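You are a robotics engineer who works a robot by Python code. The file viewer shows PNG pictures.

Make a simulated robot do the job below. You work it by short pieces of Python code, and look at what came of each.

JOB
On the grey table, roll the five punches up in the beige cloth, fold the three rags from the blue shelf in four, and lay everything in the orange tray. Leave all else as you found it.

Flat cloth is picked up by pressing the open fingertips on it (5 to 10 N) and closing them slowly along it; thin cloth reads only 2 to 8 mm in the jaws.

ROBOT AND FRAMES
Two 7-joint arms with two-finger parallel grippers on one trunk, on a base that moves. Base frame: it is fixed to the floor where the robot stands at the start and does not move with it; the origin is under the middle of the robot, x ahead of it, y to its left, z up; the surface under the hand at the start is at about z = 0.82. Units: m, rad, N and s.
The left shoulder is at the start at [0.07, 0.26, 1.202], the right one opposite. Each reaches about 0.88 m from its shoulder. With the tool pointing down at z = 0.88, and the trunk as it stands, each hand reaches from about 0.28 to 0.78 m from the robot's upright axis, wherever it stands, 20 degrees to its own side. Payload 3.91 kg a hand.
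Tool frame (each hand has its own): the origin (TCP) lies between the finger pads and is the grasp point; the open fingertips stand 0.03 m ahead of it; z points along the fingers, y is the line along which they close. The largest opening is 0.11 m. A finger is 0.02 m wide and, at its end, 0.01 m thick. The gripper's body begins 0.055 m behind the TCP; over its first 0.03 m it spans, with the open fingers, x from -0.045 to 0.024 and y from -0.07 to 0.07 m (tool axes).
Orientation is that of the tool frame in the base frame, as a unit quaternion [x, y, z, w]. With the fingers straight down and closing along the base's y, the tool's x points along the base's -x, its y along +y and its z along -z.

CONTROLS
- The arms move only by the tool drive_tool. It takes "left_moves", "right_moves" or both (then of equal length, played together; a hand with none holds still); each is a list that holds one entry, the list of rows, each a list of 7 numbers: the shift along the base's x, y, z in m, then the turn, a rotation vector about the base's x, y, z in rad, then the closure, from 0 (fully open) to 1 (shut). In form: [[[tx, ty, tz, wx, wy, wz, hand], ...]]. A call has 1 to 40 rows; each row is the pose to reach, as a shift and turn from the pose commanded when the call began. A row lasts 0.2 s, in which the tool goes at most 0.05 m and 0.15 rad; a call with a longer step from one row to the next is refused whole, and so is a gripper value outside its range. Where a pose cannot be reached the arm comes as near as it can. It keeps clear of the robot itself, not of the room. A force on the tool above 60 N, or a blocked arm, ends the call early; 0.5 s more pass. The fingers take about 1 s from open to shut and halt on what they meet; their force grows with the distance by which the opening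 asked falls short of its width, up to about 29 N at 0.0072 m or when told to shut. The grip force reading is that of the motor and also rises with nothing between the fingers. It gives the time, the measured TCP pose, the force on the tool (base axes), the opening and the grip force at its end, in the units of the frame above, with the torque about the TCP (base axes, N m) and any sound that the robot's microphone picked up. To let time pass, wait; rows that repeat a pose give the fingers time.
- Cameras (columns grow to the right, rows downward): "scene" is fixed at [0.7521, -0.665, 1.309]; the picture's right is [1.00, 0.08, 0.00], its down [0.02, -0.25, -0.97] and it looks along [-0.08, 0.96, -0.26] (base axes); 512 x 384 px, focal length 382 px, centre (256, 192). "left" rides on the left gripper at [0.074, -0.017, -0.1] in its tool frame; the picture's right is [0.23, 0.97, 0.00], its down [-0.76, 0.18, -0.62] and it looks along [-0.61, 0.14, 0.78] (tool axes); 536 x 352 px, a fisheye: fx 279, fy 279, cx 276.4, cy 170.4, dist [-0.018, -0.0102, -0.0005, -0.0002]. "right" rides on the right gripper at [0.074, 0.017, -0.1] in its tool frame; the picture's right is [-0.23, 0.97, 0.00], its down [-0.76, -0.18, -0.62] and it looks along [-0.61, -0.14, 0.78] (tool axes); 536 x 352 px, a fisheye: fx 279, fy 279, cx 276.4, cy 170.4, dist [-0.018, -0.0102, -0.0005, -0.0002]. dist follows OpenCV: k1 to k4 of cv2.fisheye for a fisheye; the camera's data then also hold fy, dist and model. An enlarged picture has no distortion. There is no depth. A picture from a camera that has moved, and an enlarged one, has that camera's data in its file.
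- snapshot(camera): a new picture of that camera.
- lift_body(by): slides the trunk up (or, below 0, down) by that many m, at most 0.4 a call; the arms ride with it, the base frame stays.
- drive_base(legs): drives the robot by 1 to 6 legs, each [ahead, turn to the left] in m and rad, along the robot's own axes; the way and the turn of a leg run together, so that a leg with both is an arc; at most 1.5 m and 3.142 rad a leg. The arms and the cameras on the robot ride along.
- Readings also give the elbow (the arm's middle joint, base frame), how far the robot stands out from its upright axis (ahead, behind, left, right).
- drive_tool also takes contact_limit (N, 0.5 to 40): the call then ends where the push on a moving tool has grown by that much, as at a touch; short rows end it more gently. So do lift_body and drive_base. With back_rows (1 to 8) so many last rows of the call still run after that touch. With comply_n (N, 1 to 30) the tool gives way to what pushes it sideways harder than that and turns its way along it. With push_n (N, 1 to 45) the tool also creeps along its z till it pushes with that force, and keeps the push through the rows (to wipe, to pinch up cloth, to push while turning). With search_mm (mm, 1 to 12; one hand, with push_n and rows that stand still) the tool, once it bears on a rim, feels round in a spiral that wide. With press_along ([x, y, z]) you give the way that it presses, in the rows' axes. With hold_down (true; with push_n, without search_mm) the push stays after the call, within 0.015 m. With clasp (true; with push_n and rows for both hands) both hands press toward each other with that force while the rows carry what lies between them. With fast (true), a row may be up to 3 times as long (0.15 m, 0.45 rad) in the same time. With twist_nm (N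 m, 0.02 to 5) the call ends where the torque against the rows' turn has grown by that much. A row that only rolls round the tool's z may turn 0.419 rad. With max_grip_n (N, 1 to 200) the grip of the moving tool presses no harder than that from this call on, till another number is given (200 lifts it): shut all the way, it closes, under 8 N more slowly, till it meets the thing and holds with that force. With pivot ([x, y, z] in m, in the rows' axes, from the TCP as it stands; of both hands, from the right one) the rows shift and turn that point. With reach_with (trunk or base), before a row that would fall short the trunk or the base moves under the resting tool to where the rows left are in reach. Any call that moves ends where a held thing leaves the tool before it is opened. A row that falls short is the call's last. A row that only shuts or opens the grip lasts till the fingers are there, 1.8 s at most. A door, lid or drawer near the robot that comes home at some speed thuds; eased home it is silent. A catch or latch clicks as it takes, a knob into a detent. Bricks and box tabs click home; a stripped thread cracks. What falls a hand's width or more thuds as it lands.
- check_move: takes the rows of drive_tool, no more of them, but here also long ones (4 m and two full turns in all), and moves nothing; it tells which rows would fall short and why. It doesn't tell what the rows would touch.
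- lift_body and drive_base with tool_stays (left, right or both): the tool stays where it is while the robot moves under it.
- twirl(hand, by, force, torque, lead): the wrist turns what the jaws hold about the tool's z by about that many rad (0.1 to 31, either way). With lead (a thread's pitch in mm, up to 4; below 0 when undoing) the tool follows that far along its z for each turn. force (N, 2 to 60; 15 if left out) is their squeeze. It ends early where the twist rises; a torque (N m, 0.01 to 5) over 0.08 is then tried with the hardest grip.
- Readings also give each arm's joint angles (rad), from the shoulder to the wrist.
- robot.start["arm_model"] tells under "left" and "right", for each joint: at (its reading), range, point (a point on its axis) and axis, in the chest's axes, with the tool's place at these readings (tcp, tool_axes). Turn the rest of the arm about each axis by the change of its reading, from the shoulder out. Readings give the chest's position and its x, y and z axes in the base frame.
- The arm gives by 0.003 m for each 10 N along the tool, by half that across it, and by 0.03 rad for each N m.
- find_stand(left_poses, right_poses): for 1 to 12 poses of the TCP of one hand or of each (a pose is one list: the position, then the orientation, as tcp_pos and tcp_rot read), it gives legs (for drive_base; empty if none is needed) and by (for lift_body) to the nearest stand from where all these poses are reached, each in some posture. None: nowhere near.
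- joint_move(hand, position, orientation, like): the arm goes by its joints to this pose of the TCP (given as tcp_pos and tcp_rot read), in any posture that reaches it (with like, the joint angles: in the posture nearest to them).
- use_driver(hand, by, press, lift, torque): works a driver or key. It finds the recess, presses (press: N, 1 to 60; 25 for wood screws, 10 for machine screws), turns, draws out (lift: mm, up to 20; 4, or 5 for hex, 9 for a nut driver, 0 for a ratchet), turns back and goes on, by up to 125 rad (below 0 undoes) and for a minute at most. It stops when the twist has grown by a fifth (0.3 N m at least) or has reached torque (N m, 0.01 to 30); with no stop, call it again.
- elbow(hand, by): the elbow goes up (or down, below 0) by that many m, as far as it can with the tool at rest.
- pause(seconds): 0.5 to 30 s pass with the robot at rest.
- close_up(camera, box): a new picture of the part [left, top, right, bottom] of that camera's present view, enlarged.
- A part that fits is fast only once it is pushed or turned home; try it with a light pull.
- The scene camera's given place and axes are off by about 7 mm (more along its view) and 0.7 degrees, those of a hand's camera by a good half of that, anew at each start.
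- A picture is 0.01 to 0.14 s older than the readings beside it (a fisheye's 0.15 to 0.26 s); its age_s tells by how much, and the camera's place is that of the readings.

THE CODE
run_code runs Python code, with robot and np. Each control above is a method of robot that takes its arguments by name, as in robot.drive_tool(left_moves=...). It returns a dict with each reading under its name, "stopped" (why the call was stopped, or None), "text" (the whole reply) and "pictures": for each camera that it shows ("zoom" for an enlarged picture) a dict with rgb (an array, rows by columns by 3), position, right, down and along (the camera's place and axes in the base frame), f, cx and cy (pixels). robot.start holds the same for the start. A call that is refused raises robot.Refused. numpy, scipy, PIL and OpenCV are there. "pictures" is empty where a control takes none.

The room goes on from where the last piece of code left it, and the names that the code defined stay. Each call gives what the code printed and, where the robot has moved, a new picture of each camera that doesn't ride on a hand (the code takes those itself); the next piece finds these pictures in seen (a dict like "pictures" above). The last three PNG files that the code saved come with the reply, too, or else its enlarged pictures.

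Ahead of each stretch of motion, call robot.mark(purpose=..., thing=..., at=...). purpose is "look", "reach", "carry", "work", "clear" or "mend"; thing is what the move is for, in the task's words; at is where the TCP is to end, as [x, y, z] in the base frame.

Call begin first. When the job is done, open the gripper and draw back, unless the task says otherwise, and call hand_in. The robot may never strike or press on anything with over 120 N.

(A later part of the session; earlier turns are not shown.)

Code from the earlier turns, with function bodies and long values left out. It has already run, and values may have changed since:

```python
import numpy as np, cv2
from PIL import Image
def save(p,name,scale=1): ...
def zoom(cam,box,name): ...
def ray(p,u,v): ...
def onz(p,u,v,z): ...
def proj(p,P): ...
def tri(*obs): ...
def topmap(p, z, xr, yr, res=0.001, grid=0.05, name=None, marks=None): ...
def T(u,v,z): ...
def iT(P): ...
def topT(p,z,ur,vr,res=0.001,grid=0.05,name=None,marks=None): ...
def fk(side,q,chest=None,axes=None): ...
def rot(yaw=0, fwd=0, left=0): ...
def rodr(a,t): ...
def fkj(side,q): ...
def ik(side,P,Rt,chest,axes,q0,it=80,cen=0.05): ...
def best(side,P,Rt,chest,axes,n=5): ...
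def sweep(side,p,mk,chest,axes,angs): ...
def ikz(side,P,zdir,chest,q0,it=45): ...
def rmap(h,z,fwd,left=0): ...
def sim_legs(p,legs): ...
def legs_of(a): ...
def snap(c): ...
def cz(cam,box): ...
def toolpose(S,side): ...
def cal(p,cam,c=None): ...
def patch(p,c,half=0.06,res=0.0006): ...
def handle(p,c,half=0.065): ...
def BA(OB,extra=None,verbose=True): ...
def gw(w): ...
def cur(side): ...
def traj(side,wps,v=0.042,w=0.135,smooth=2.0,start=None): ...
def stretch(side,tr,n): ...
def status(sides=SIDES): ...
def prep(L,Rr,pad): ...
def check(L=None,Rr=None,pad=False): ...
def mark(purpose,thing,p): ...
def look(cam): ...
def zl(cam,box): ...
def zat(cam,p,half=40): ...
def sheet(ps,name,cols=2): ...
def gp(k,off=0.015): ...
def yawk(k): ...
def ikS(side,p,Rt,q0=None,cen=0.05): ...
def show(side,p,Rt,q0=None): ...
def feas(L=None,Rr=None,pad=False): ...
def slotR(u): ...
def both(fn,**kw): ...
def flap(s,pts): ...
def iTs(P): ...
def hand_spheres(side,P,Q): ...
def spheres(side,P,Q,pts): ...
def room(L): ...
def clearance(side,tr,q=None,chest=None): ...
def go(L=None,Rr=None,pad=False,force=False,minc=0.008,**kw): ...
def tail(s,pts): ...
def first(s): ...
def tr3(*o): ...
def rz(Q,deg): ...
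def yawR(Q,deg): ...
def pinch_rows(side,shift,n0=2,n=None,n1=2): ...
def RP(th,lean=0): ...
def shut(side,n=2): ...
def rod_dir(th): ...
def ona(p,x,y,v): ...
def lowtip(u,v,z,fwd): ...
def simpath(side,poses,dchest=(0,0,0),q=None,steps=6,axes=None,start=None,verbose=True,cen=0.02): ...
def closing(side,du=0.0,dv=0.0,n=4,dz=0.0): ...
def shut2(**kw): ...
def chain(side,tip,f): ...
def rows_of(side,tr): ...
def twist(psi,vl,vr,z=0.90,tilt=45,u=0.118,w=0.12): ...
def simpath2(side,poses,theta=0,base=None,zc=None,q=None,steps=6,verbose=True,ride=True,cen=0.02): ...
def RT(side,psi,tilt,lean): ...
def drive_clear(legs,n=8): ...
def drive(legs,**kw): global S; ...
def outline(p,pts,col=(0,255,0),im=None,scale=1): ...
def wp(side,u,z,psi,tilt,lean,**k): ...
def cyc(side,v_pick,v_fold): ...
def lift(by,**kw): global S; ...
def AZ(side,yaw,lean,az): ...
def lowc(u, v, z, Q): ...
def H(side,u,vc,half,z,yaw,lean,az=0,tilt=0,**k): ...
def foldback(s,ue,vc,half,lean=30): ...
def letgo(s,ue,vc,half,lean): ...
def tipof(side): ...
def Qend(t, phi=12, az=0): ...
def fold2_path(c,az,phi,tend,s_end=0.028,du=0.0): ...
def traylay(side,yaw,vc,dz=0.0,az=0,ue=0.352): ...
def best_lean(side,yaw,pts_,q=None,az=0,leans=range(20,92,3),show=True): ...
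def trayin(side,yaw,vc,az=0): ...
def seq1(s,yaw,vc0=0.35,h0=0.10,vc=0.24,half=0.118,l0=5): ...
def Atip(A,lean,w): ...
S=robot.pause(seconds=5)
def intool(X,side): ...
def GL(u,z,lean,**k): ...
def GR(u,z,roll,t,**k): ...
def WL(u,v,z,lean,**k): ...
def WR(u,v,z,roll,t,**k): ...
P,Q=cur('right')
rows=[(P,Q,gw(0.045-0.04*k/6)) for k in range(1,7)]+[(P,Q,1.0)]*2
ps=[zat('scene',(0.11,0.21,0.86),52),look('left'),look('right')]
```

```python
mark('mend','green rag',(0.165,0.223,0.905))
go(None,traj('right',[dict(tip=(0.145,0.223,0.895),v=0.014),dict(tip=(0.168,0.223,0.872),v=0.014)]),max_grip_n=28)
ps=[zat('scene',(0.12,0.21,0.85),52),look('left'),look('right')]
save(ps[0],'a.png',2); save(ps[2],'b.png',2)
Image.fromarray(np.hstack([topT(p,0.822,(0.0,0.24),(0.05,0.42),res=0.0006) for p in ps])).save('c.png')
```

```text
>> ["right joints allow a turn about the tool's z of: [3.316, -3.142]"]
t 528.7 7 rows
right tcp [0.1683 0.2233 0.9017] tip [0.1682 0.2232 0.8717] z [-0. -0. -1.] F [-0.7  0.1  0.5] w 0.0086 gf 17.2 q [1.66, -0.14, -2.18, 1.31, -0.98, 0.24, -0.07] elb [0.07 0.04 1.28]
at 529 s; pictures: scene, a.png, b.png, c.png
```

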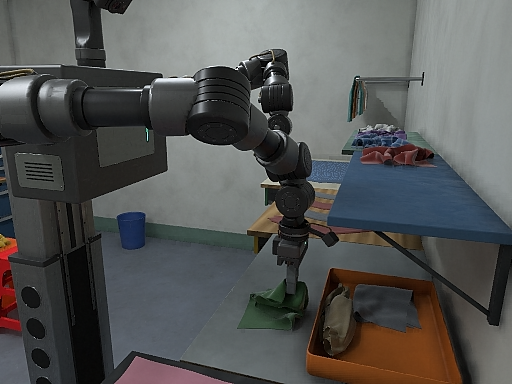

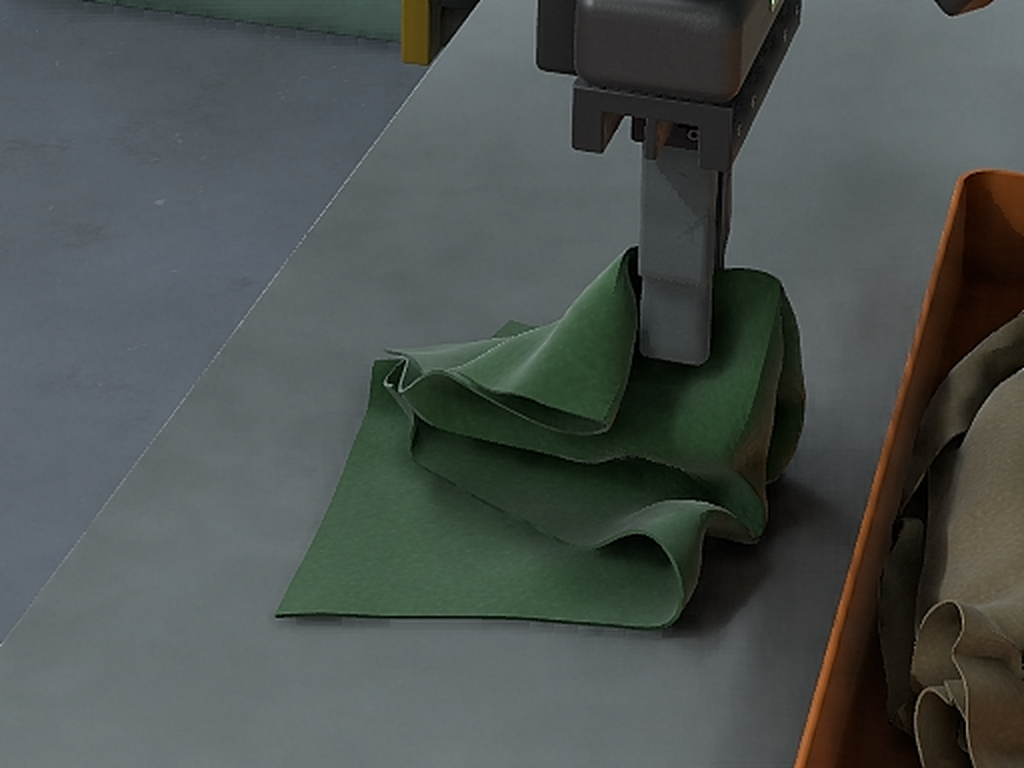

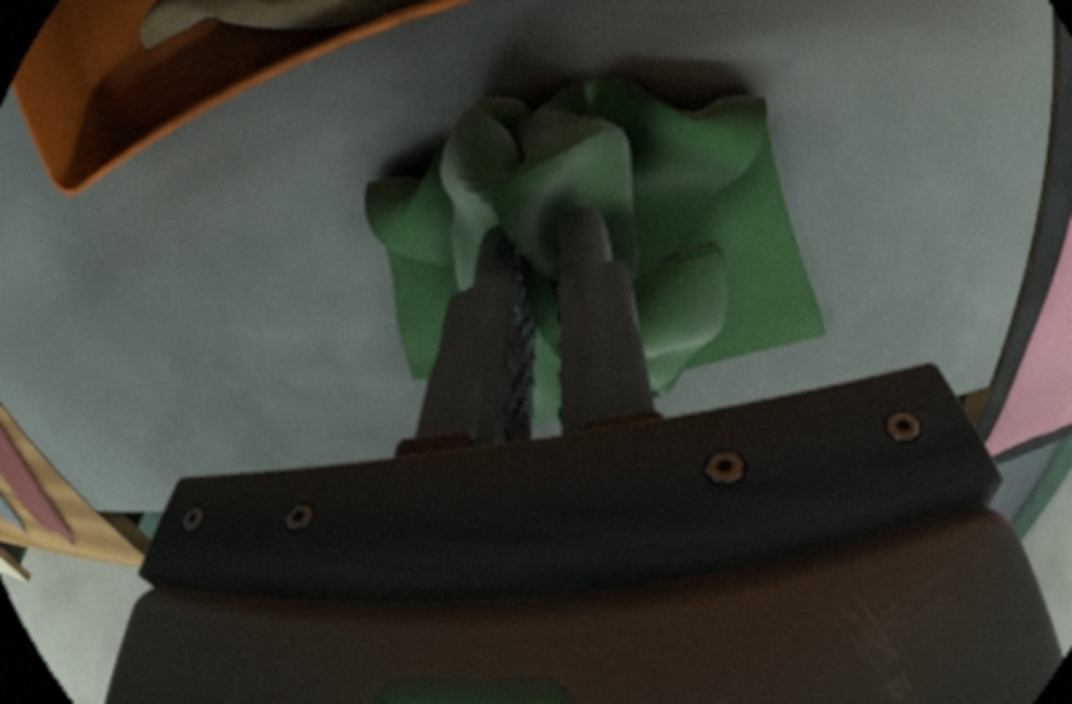

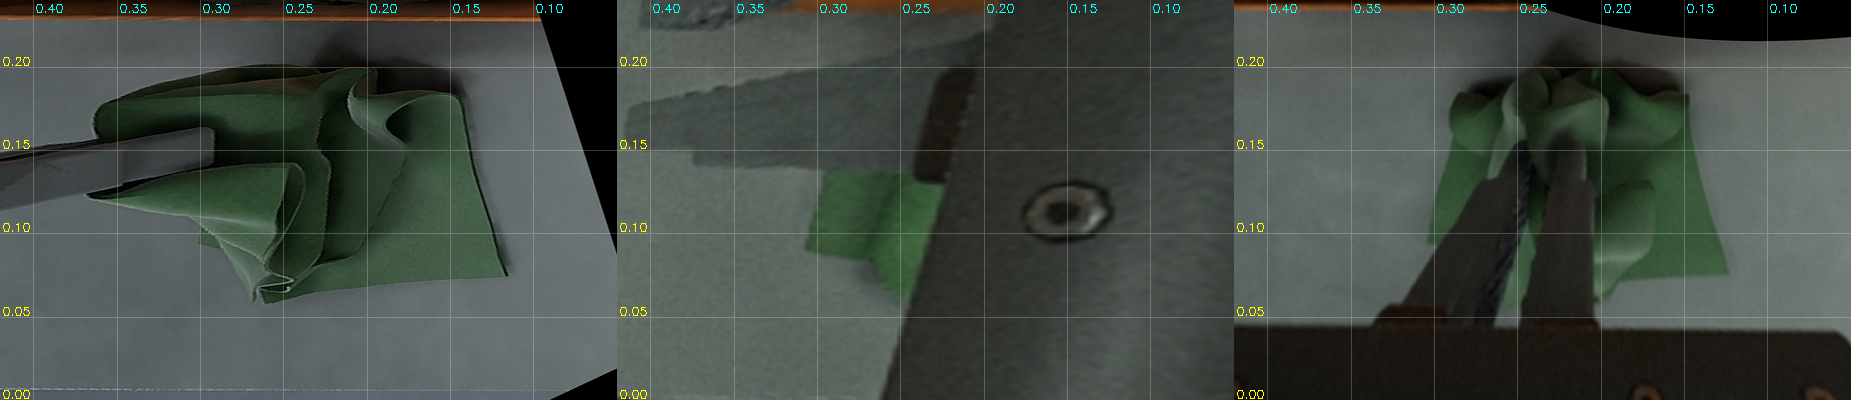

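```python
P,Q=cur('right')
go(None,[(P,Q,1.0)],max_grip_n=200)
print(S['text'][:900])
save(zl('right',[220,70,330,200]),'a.png',2)
```

```text
>> ["right joints allow a turn about the tool's z of: [3.316, -3.142]"]
t 528.9 1 rows
right tcp [0.1683 0.2232 0.902 ] tip [0.1682 0.2231 0.872 ] z [-0. -0. -1.] F [-0.5 -0.   0.6] w 0.0086 gf 17.5 q [1.66, -0.14, -2.18, 1.31, -0.98, 0.24, -0.07] elb [0.07 0.04 1.28]
t: 528.9
left_tcp_pos: [0.7648, 0.4164, 1.0296]
left_tcp_rot: [0.77, 0.624, 0.081, 0.104]
left_ft_force: [0.2, -0.5, -0.4]
left_mean force: [0.17, -0.22, -0.41]
left_moment: [0.04, 0.01, 0.02]
left_gripper_width: 0.0158
left_grip_force: 0.1
left_joint angles: [2.009, 0.705, -2.162, 2.222, -1.101, -0.173, 1.44]
left_elbow: [0.687, 0.645, 1.384]
right_tcp_pos: [0.7627, 0.1337, 0.902]
right_tcp_rot: [0.994, -0.111, -0.001, 0.001]
right_ft_force: [-0.5, 0.1, 0.6]
right_mean force: [-0.61, 0.19, 0.49]
right_moment: [-0.01, -0.06, -0.01]
right_gripper_width: 0.0086
right_grip_force: 17.5
right_joint angles: [1.66, -0.138, -2.183, 1.306, -0.984, 0.241, -0.073]
right_elbow: [0.631, -0.028, 1.285]
right joints allow a turn about the tool's z of: [3.316, -3.142]
trunk travel left (down, up): [-0.78, 0.16]
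robot x, y, heading: [0.2408, 0.2438, -0.212]
stands out: [0.64, 0.28, 0.56, 0.32]
chest posi
at 529 s; pictures: scene, a.png
```

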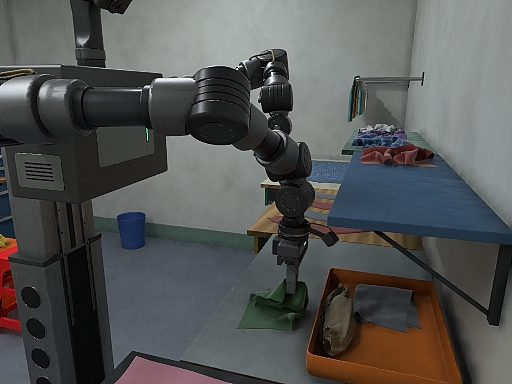

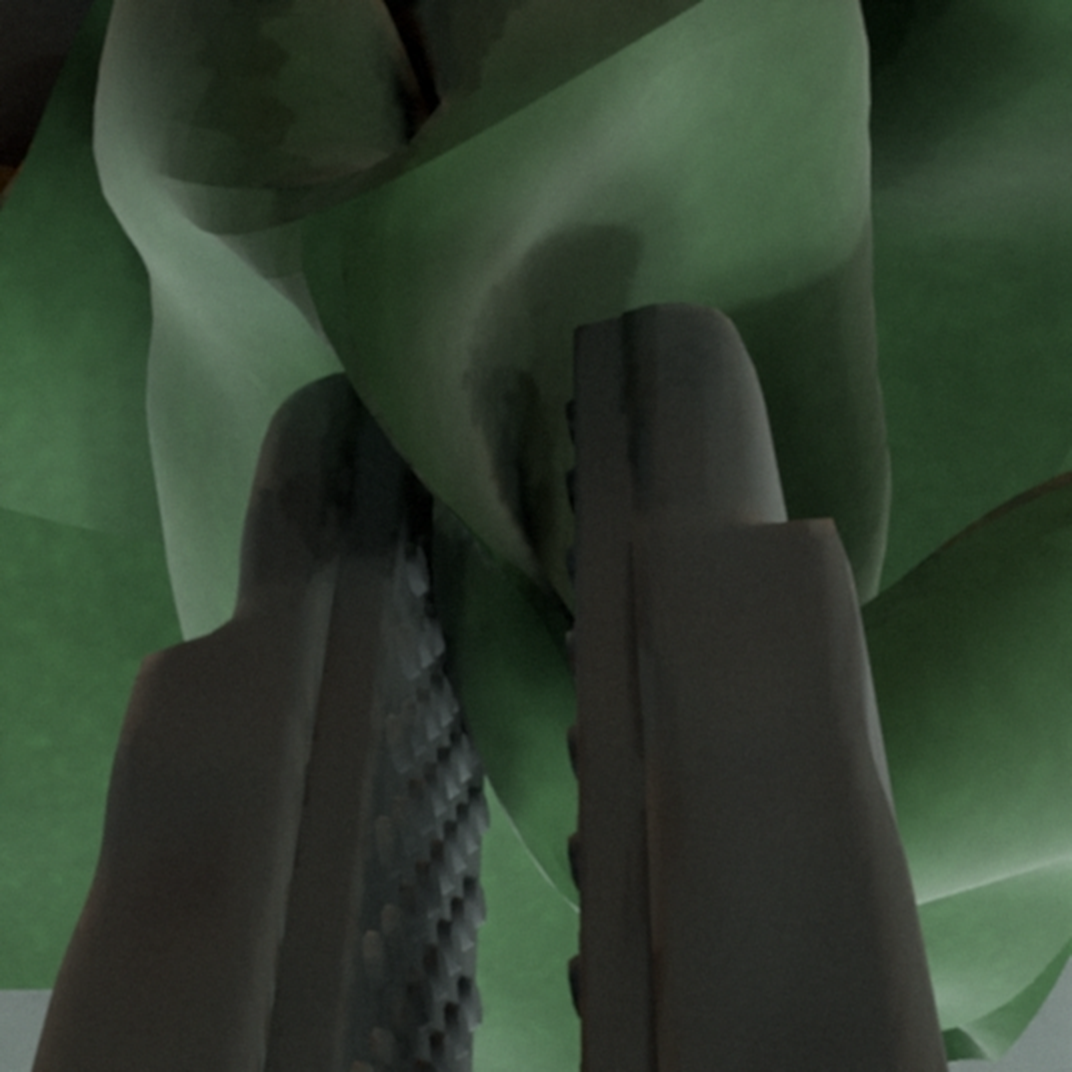

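```python
wr=[dict(tip=(0.17,0.221,0.868),g=gw(0.03),n=2),dict(tip=(0.17,0.215,0.915),v=0.022),dict(tip=(0.095,0.137,0.868),R=rot(98),g=gw(0.028),n=10)]
wl=[dict(tip=(0.118,0.44,0.96),R=rot(-95,8),n=7),dict(tip=(0.112,0.30,0.875),R=rot(-100),g=gw(0.028),n=8)]
L=traj('left',wl); Rr=traj('right',wr); print(len(L),len(Rr),feas(L,Rr)[1][:300])
mark('mend','green rag',(0.095,0.137,0.898))
go(L,Rr)
ps=[zat('scene',(0.12,0.21,0.85),52),look('left'),look('right')]
save(ps[0],'a.png',2); sheet([ps[1],ps[2]],'b.png',2)
Image.fromarray(np.hstack([topT(p,0.822,(0.03,0.22),(0.08,0.36),res=0.0005) for p in ps])).save('c.png')
```

```text
17 17 every row is in reach
  >> ["left joints allow a turn about the tool's z of: [4.538, -1.571]", "right joints allow a turn about the tool's z of: [1.571, -4.538]"]
t 532.8 17 rows
left tcp [0.1119 0.2992 0.9048] tip [0.1118 0.2992 0.8748] z [-0. -0. -1.] F [ 0.3 -0.3 -0.5] w 0.0269 gf 0.0 q [1.67, 0.12, -2.12, 1.73, -1.03, 0.02, 1.42] elb [0.08 0.5  1.29]
right tcp [0.0949 0.1357 0.8976] tip [0.0949 0.1356 0.8676] z [ 0. -0. -1.] F [-0.4 -0.2  0.5] w 0.029 gf 0.1 q [1.57, 0.18, -1.97, 1.77, -1.18, -0.08, 1.43] elb [ 0.08 -0.08  1.26]
at 533 s; pictures: scene, a.png, b.png, c.png
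```

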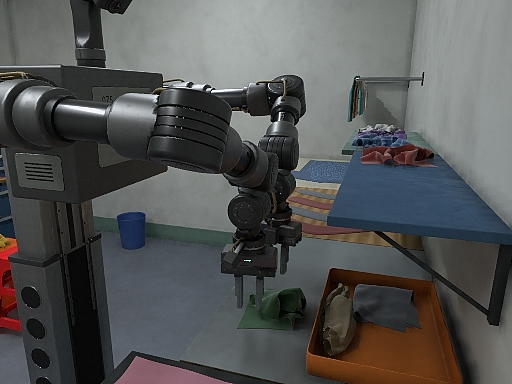

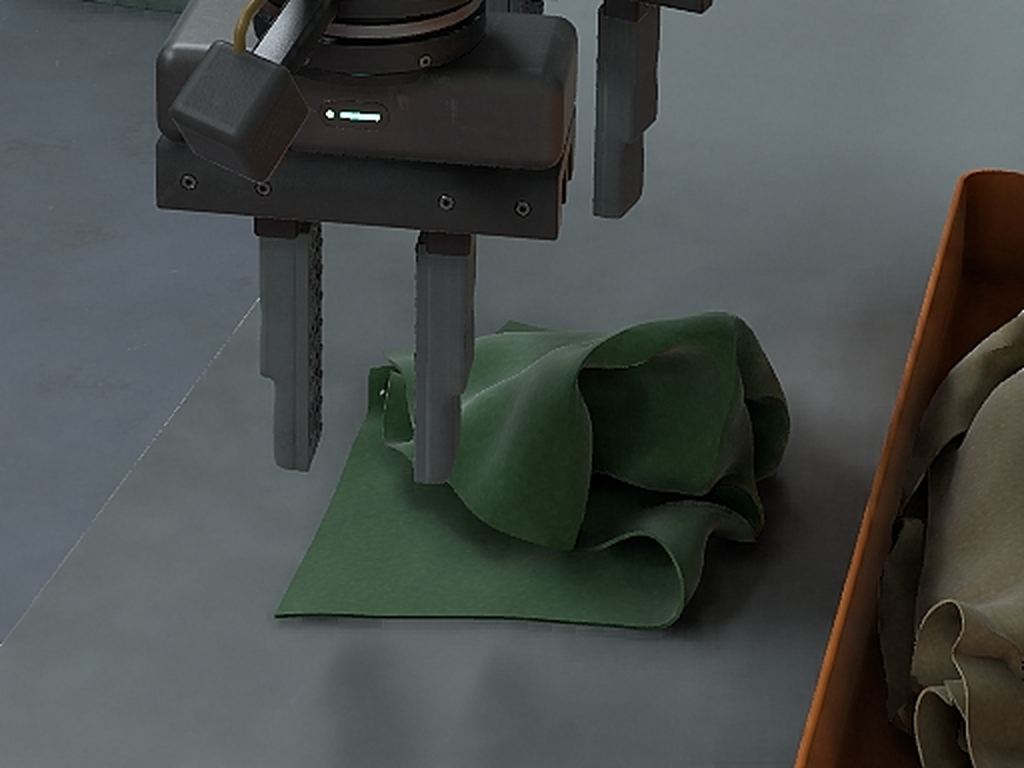

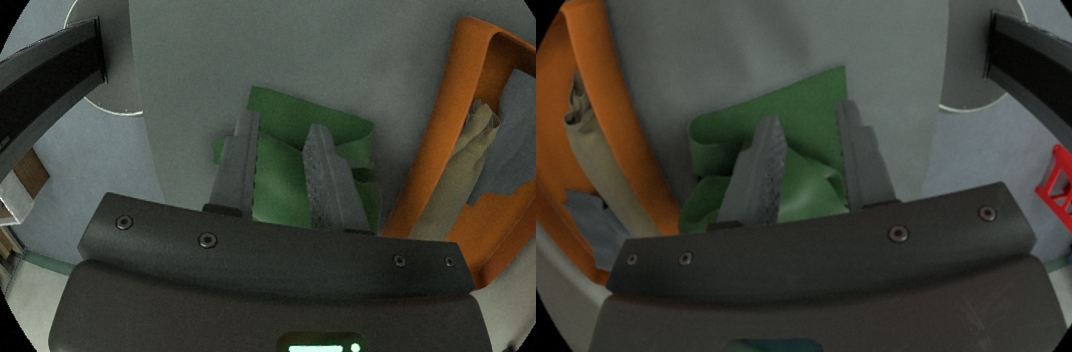

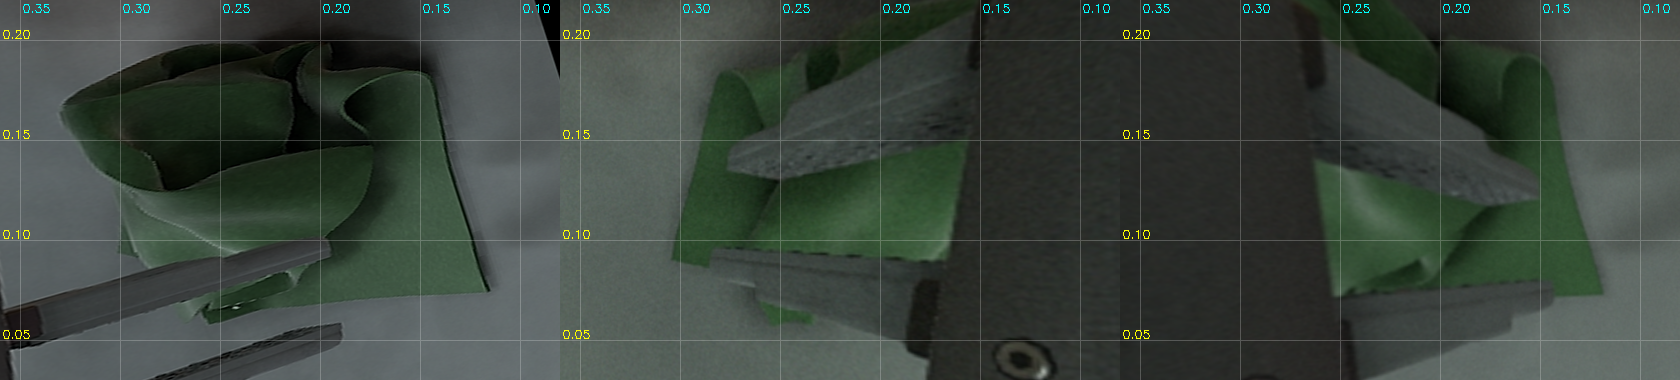

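```python
L=traj('left',[dict(tip=(0.1075,0.2875,0.845),R=rot(-103),n=2),dict(tip=(0.1075,0.2875,0.8225),n=2.5)],smooth=1.5)
Rr=traj('right',[dict(tip=(0.0915,0.135,0.845),R=rot(100),n=2),dict(tip=(0.0915,0.135,0.8225),n=2.5)],smooth=1.5)
mark('reach','green rag',(0.0915,0.135,0.852))
go(L,Rr)
go(pinch_rows('left',(-0.008,0.002),n0=3,n=5,n1=2),pinch_rows('right',(-0.008,-0.001),n0=3,n=5,n1=2),push_n=6.5)
ps=[zat('scene',(0.10,0.19,0.84),40),zl('left',[200,50,360,190]),zl('right',[190,50,350,190])]
save(ps[0],'a.png',2); sheet([ps[1],ps[2]],'b.png',2)
```

```text
>> ["left joints allow a turn about the tool's z of: [4.538, -1.745]", "right joints allow a turn about the tool's z of: [1.745, -4.538]"]
t 535.0 6 rows
left tcp [0.1079 0.288  0.8525] tip [0.108  0.2881 0.8225] z [ 0.  0. -1.] F [ 0.4 -0.3 -0.3] w 0.0269 gf 0.1 q [1.56, 0.07, -2.16, 1.63, -0.99, -0.04, 1.34] elb [0.08 0.48 1.25]
right tcp [0.0919 0.136  0.8531] tip [0.0921 0.136  0.8231] z [ 0. -0. -1.] F [-0.6  0.1  0.9] w 0.029 gf 0.0 q [1.48, 0.16, -2.01, 1.7, -1.13, -0.15, 1.35] elb [ 0.08 -0.07  1.22]
  >> ["left joints allow a turn about the tool's z of: [4.538, -1.745]", "right joints allow a turn about the tool's z of: [1.745, -4.538]"]
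t 537.4 10 rows
left tcp [0.1001 0.2887 0.8513] tip [0.1004 0.2886 0.8213] z [ 0.01 -0.   -1.  ] F [ 1.3 -0.4  4.6] w 0.0 gf 23.1 q [1.56, 0.08, -2.15, 1.66, -0.99, -0.07, 1.36] elb [0.08 0.48 1.25]
right tcp [0.084  0.1354 0.8521] tip [0.0843 0.1355 0.8221] z [ 0.01  0.   -1.  ] F [ 1.3 -0.3  8.3] w 0.0 gf 22.7 q [1.47, 0.17, -2.01, 1.74, -1.14, -0.18, 1.37] elb [ 0.08 -0.08  1.22]
at 537 s; pictures: scene, a.png, b.png
```

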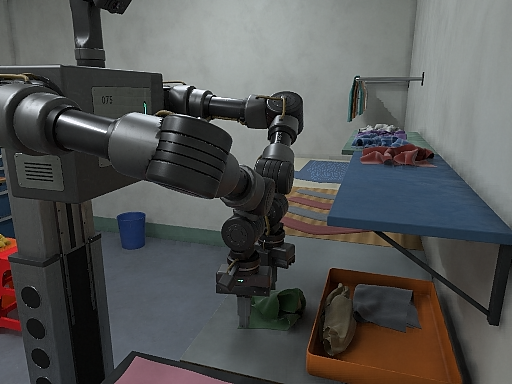

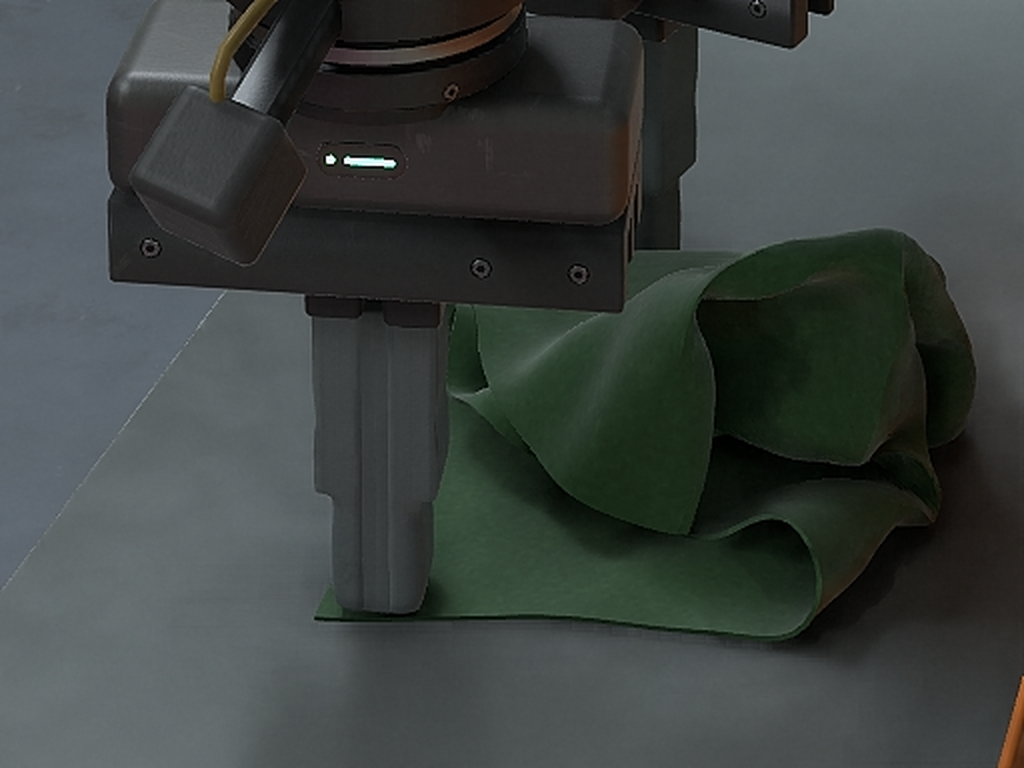

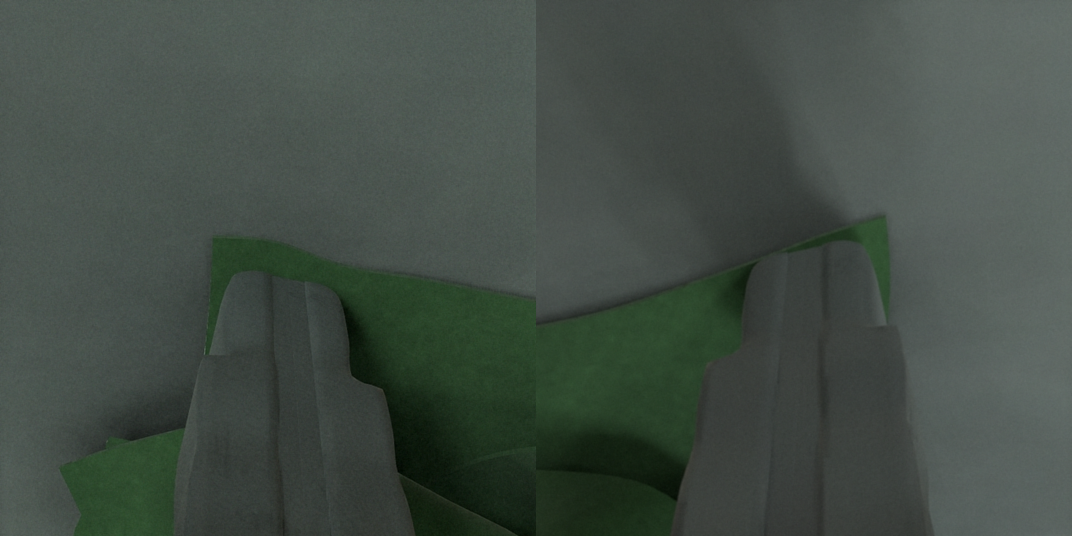

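```python
vc=0.25
for tilt in (15,25,35,45):
    for lean in (45,55,65):
        def wp(s): return [H(s,0.016,vc,0.105,0.824,90,0),H(s,0.0,vc,0.12,0.86,90,15,tilt=tilt*0.5),H(s,-0.02,vc,0.125,0.835,90,lean,tilt=tilt),H(s,0.0,vc,0.11,0.823,90,lean,tilt=tilt)]
        L,Rr=both(wp); ok,t=feas(L,Rr)
        print(tilt,lean,ok,t[:160].replace('\n',' '),round(min(c[0] for c in clearance('left',L)),3),min(clearance('right',Rr),key=lambda a:a[0]))
```

```text
15 45 False left hand would fall short: row 9, 10, 11, 12 (row 9: joint 3, 5 at its end (1 is at the shoulder); short by 0.011 m and 0.122 rad; another posture of the arm r 0.075 (0.04979822760129132, 'camera', 'right table')
15 55 False left hand would fall short: row 9, 10, 11, 12, 13 (row 9: joint 3, 5 at its end (1 is at the shoulder); short by 0.012 m and 0.157 rad; another posture of the a 0.076 (0.03480898154048155, 'camera', 'right table')
15 65 False left hand would fall short: row 8, 9, 10, 11, 12, 13, 14 (row 8: joint 3, 5 at its end (1 is at the shoulder); short by 0.004 m and 0.052 rad; another posture o 0.076 (0.020657364474314457, 'camera', 'right table')
25 45 False right hand would fall short: row 9 (row 9: the arm can't take that pose from this posture; short by 0.007 m and 0.087 rad; another posture of the arm reaches th 0.07 (0.030218296802460663, 'camera', 'right table')
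25 55 False left hand would fall short: row 10 (row 10: the arm can't take that pose from this posture; short by 0.007 m and 0.105 rad; another posture of the arm reaches t 0.069 (0.016734387440880526, 'camera', 'right table')
25 65 False right hand would fall short: row 9, 10, 11, 12, 13, 14, 15 (row 9: the arm can't take that pose from this posture; short by 0.006 m and 0.087 rad; another postu 0.069 (0.002625089468139153, 'camera', 'right table')
35 45 True every row is in reach 0.048 (0.012307804992198874, 'camera', 'right table')
35 55 True every row is in reach 0.048 (0.0016543191935556485, 'camera', 'right table')
35 65 True every row is in reach 0.047 (-0.009717891124120786, 'camera', 'right table')
45 45 True every row is in reach 0.023 (-0.00602081528017127, 'camera', 'right table')
45 55 True every row is in reach 0.023 (-0.013213116643245076, 'camera', 'right table')
45 65 True every row is in reach 0.022 (-0.020672403010736345, 'camera', 'right table')
at 537 s; pictures: scene
```

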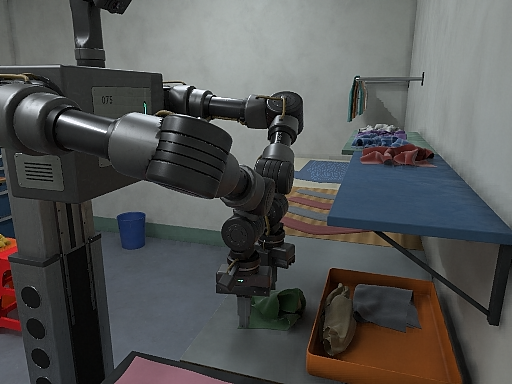

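```python
L=traj('left',[dict(tip=(0.102,0.288,0.829),n=1),dict(tip=(0.122,0.2835,0.829),n=1.5),dict(tip=(0.123,0.283,0.8222),n=1.5)],smooth=1)
Rr=traj('right',[dict(tip=(0.086,0.136,0.829),n=1),dict(tip=(0.106,0.139,0.829),n=1.5),dict(tip=(0.107,0.139,0.8228),n=1.5)],smooth=1)
mark('work','green rag',(0.018,0.165,0.852))
go(L,Rr)
L=[(*cur('left'),1.0)]*2+traj('left',[dict(tip=(0.018,0.385,0.8222),R=rot(-90),n=10)],smooth=1.5)
Rr=[(*cur('right'),1.0)]*2+traj('right',[dict(tip=(0.018,0.165,0.8228),R=rot(90),n=10)],smooth=1.5)
go(L,Rr,push_n=4)
ps=[zat('scene',(0.07,0.26,0.84),52),look('left'),look('right')]
save(ps[0],'a.png',2); sheet([ps[1],ps[2]],'b.png',2)
Image.fromarray(np.hstack([topT(p,0.821,(-0.06,0.18),(0.11,0.44),res=0.0006) for p in ps])).save('c.png')
```

```text
>> ["left joints allow a turn about the tool's z of: [4.363, -1.92]", "right joints allow a turn about the tool's z of: [1.745, -4.538]"]
t 538.7 5 rows
left tcp [0.1221 0.2838 0.8513] tip [0.1223 0.2837 0.8213] z [ 0.01 -0.   -1.  ] F [ 0.1 -0.1  2.9] w 0.0 gf 22.7 q [1.55, 0.06, -2.15, 1.57, -0.99, -0.02, 1.3] elb [0.08 0.48 1.25]
right tcp [0.1065 0.1381 0.8522] tip [0.1067 0.1381 0.8222] z [ 0.01 -0.   -1.  ] F [-0.4 -0.7  6.2] w 0.0 gf 22.8 q [1.48, 0.16, -2.0, 1.64, -1.13, -0.13, 1.3] elb [ 0.08 -0.07  1.22]
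  >> ["left joints allow a turn about the tool's z of: [4.712, -1.396]", "right joints allow a turn about the tool's z of: [1.222, -4.887]"]
t 542.1 14 rows
left tcp [0.018  0.3847 0.8513] tip [0.0178 0.3847 0.8213] z [-0.01  0.   -1.  ] F [1. 0. 4.] w 0.0 gf 22.7 q [1.53, 0.33, -2.17, 2.07, -1.04, -0.31, 1.66] elb [0.07 0.58 1.24]
right tcp [0.0179 0.1645 0.8522] tip [0.0176 0.1645 0.8222] z [-0.01 -0.   -1.  ] F [0.2 0.4 3.6] w 0.0 gf 22.4 q [1.41, 0.1, -1.96, 1.89, -1.23, -0.26, 1.77] elb [ 0.07 -0.05  1.2 ]
at 542 s; pictures: scene, a.png, b.png, c.png
```

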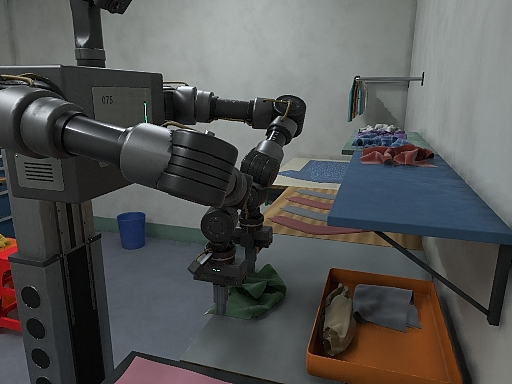

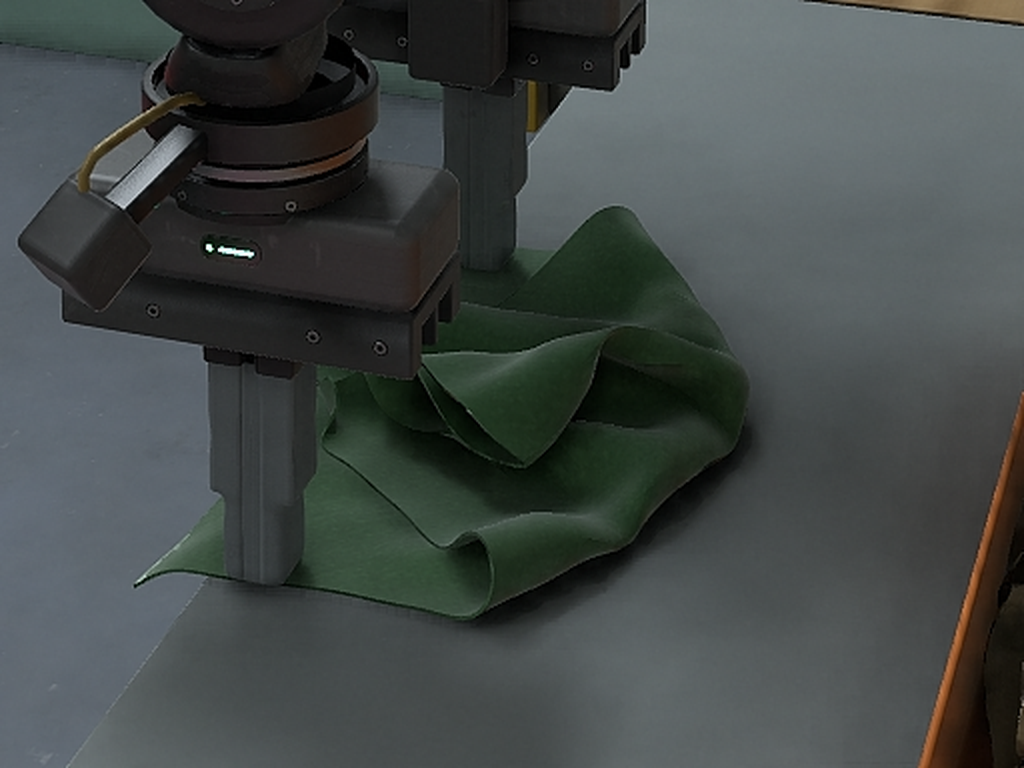

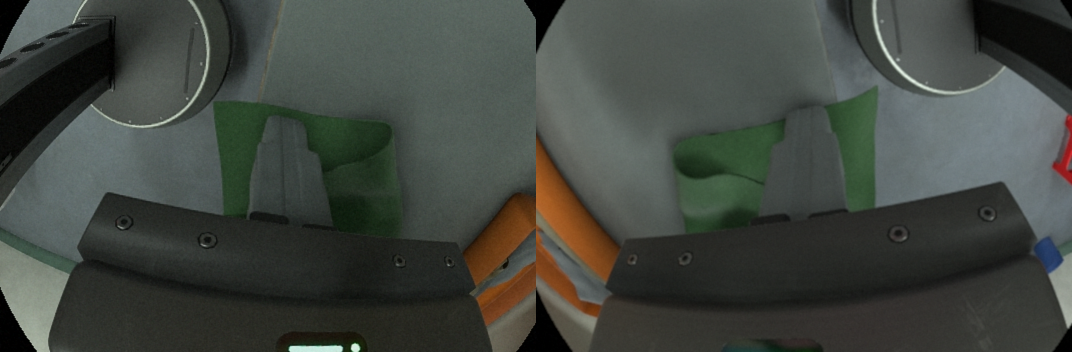

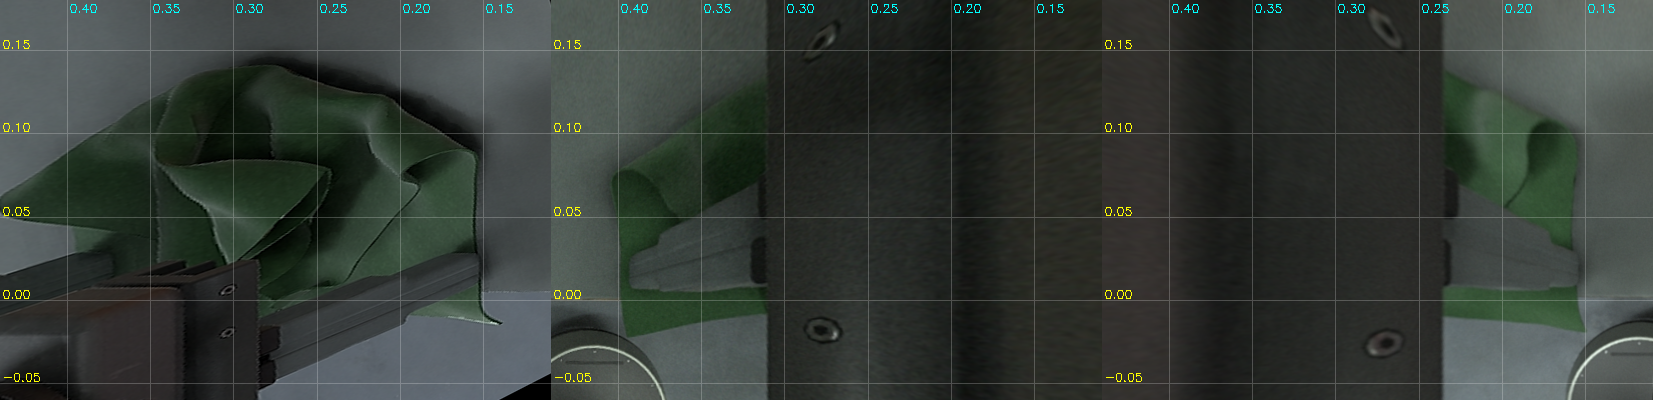

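```python
psn,pl,pr=ps
zl_=zl('left',[195,60,315,180]); zr_=zl('right',[240,50,360,170]); sheet([zl_,zr_],'a.png',2)
print('edge L',[np.round(iT(onz(pl,x,y,0.82)),4) for x,y in [(263,92),(272,40)]],'edge R',[np.round(iT(onz(pr,x-536,y,0.82)),4) for x,y in [(832,92),(823,45)]],'scene',[np.round(iT(onz(psn,x/2,y/2,0.82)),4) for x,y in [(205,580),(70,765)]])
print('corner L',np.round(iT(onz(pl,214,101,0.82)),4),'corner R',tr3((pr,878-536,86),(psn,134/2,586/2)))
```

```text
edge L [array([0.0022, 0.4042, 0.82  ]), array([8.000e-04, 4.315e-01, 8.200e-01])] edge R [array([0.0035, 0.1495, 0.82  ]), array([0.0027, 0.1249, 0.82  ])] scene [array([0.0049, 0.1504, 0.82  ]), array([0.0053, 0.0561, 0.82  ])]
corner L [-0.0218  0.3943  0.82  ] corner R (array([-0.0212,  0.1552,  0.8098]), array([0.1, 0.1]))
at 542 s; pictures: a.png
```

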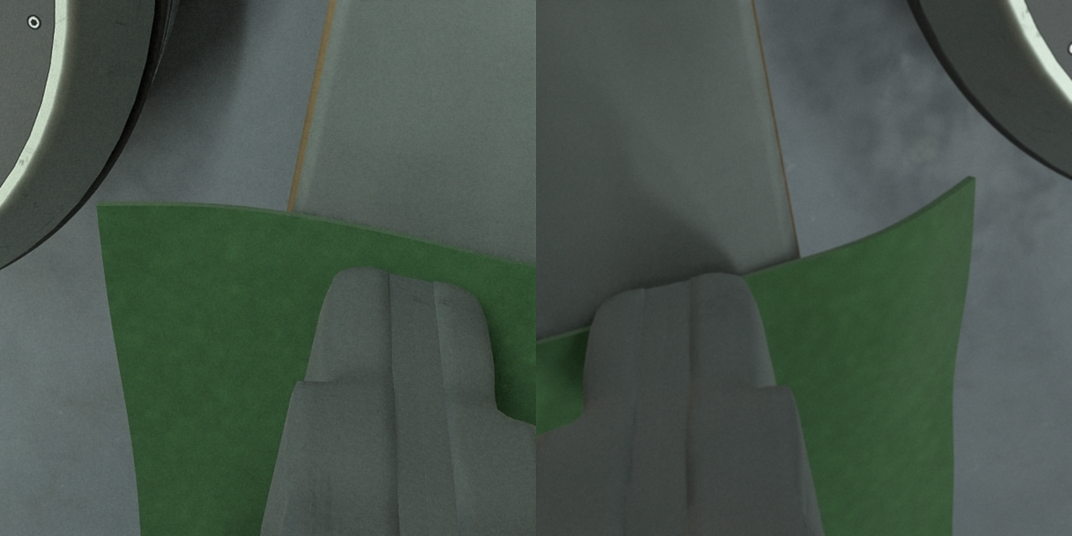

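```python
vc=0.2755
def wp_app(s,lean,tilt): 
    return [H(s,0.004,vc,0.112,0.85,90,4,tilt=3,n=2.5),H(s,-0.022,vc,0.125,0.86,90,lean*0.45,tilt=tilt*0.7,g=gw(0.04),n=5),H(s,-0.045,vc,0.135,0.828,90,lean,tilt=tilt,n=5),H(s,-0.036,vc,0.126,0.812,90,lean,tilt=tilt,n=2),H(s,-0.009,vc,0.102,0.812,90,lean,tilt=tilt,n=3)]
for lean,tilt in [(62,35),(60,40),(55,40),(55,45)]:
    L,Rr=both(lambda s:wp_app(s,lean,tilt),smooth=1.5); ok,t=feas(L,Rr)
    print(lean,tilt,len(L),len(Rr),t[:260].replace('\n',' '),min(clearance('left',L),key=lambda a:a[0]),min(clearance('right',Rr),key=lambda a:a[0]))
```

```text
62 35 19 19 right hand would fall short: row 9 (row 9: the arm can't take that pose from this posture; short by 0.003 m and 0.035 rad; another posture of the arm reaches the last pose; with reach_with the robot looks for a place from which the rows are in reach) (0.054230623799759306, 'camera', 'table') (-0.012334854082556428, 'camera', 'right table')
60 40 19 19 every row is in reach (0.04229640133454343, 'camera', 'table') (-0.018609580786373186, 'camera', 'right table')
55 40 19 19 every row is in reach (0.041526604180222304, 'camera', 'table') (-0.013930911858332711, 'camera', 'right table')
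55 45 19 19 every row is in reach (0.03019361332117144, 'camera', 'table') (-0.021, 'camera', 'right table')
at 542 s; pictures: scene
```

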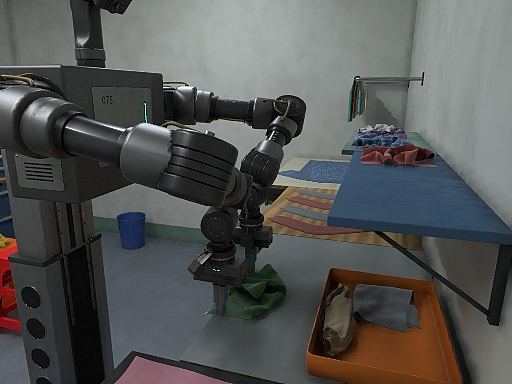

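```python
vc=0.315
def wp_app(s,lean,tilt): 
    return [H(s,0.004,vc,0.110,0.85,90,4,tilt=3,n=2.5),H(s,-0.022,vc,0.112,0.86,90,lean*0.45,tilt=tilt*0.7,g=gw(0.04),n=5),H(s,-0.05,vc,0.115,0.828,90,lean,tilt=tilt,n=5),H(s,-0.042,vc,0.112,0.813,90,lean,tilt=tilt,n=2)]
sl=lambda s:[H(s,0.009,vc,0.110,0.8222 if s=='right' else 0.8214,90,0,n=3)]
for lean,tilt in [(60,38),(58,40),(55,42)]:
    L,Rr=both(lambda s:sl(s)+wp_app(s,lean,tilt)+[H(s,-0.008,vc,0.102,0.813,90,lean,tilt=tilt,n=3)],smooth=1.5); ok,t=feas(L,Rr)
    cr=min(clearance('right',Rr),key=lambda a:a[0])
    print(lean,tilt,len(L),len(Rr),t[:260].replace('\n',' '),min(clearance('left',L),key=lambda a:a[0]),cr)
    if ok and cr[0]>0.012: break
else: ok=False
if ok:
    mark('work','green rag',(0.009,vc-0.11,0.852))
    L,Rr=both(sl,smooth=1.5); go(L,Rr,push_n=4)
    mark('reach','green rag',(-0.06,vc-0.13,0.825))
    L,Rr=both(lambda s:wp_app(s,lean,tilt),smooth=1.5); go(L,Rr)
    ps=[zat('scene',(0.03,0.30,0.83),52),look('left'),look('right')]
    save(ps[0],'a.png',2); save(ps[1],'b.png',2); save(ps[2],'c.png',2)
```

```text
60 38 22 22 right hand would fall short: row 12, 13, 14, 15, 16, 17, 18, 19 (row 12: the arm can't take that pose from this posture; short by 0.003 m and 0.035 rad; another posture of the arm reaches the last pose; with reach_with the robot looks for a place from which th (0.04604878476485297, 'camera', 'table') (0.0350839903642501, 'camera', 'right table')
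58 40 22 22 right hand would fall short: row 13, 14, 15, 16 (row 13: the arm can't take that pose from this posture; short by 0.012 m and 0.122 rad; another posture of the arm reaches the last pose; with reach_with the robot looks for a place from which the rows are in re (0.04109631306597181, 'camera', 'table') (0.03276486292348155, 'camera', 'right table')
55 42 22 22 every row is in reach (0.03604451952700623, 'camera', 'table') (0.03100839320968907, 'camera', 'right table')
  >> ["left joints allow a turn about the tool's z of: [4.538, -1.396]", "right joints allow a turn about the tool's z of: [1.222, -5.061]"]
t 543.5 5 rows
left tcp [0.0089 0.425  0.8512] tip [0.009  0.425  0.8212] z [ 0.  0. -1.] F [ 1.7 -0.6  5.2] w 0.0 gf 22.4 q [1.53, 0.45, -2.19, 2.14, -1.03, -0.36, 1.61] elb [0.06 0.62 1.24]
right tcp [0.0084 0.2041 0.8521] tip [0.0084 0.2042 0.8221] z [-0.  0. -1.] F [-0.4 -0.2  4.1] w 0.0 gf 22.5 q [1.4, -0.0, -1.94, 1.83, -1.26, -0.26, 1.82] elb [ 0.07 -0.01  1.19]
  >> ["left joints allow a turn about the tool's z of: [2.443, -3.491]", "right joints allow a turn about the tool's z of: [4.014, -2.094]"]
t 547.5 16 rows
left tcp [-0.0602  0.4483  0.8243] tip [-0.0421  0.4281  0.8114] z [ 0.6  -0.67 -0.43] F [ 0.2 -0.1  0. ] w 0.0407 gf 0.0 q [0.46, 1.1, -1.92, 2.11, 0.69, -0.11, -0.58] elb [-0.22  0.81  1.09]
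right tcp [-0.0603  0.1836  0.8247] tip [-0.042   0.2037  0.8119] z [ 0.61  0.67 -0.43] F [1.1 0.9 0.3] w 0.0409 gf 0.0 q [0.11, 0.62, -1.43, 2.11, 0.5, -0.49, -0.9] elb [-0.26 -0.23  0.95]
at 547 s; pictures: scene, a.png, b.png, c.png
```

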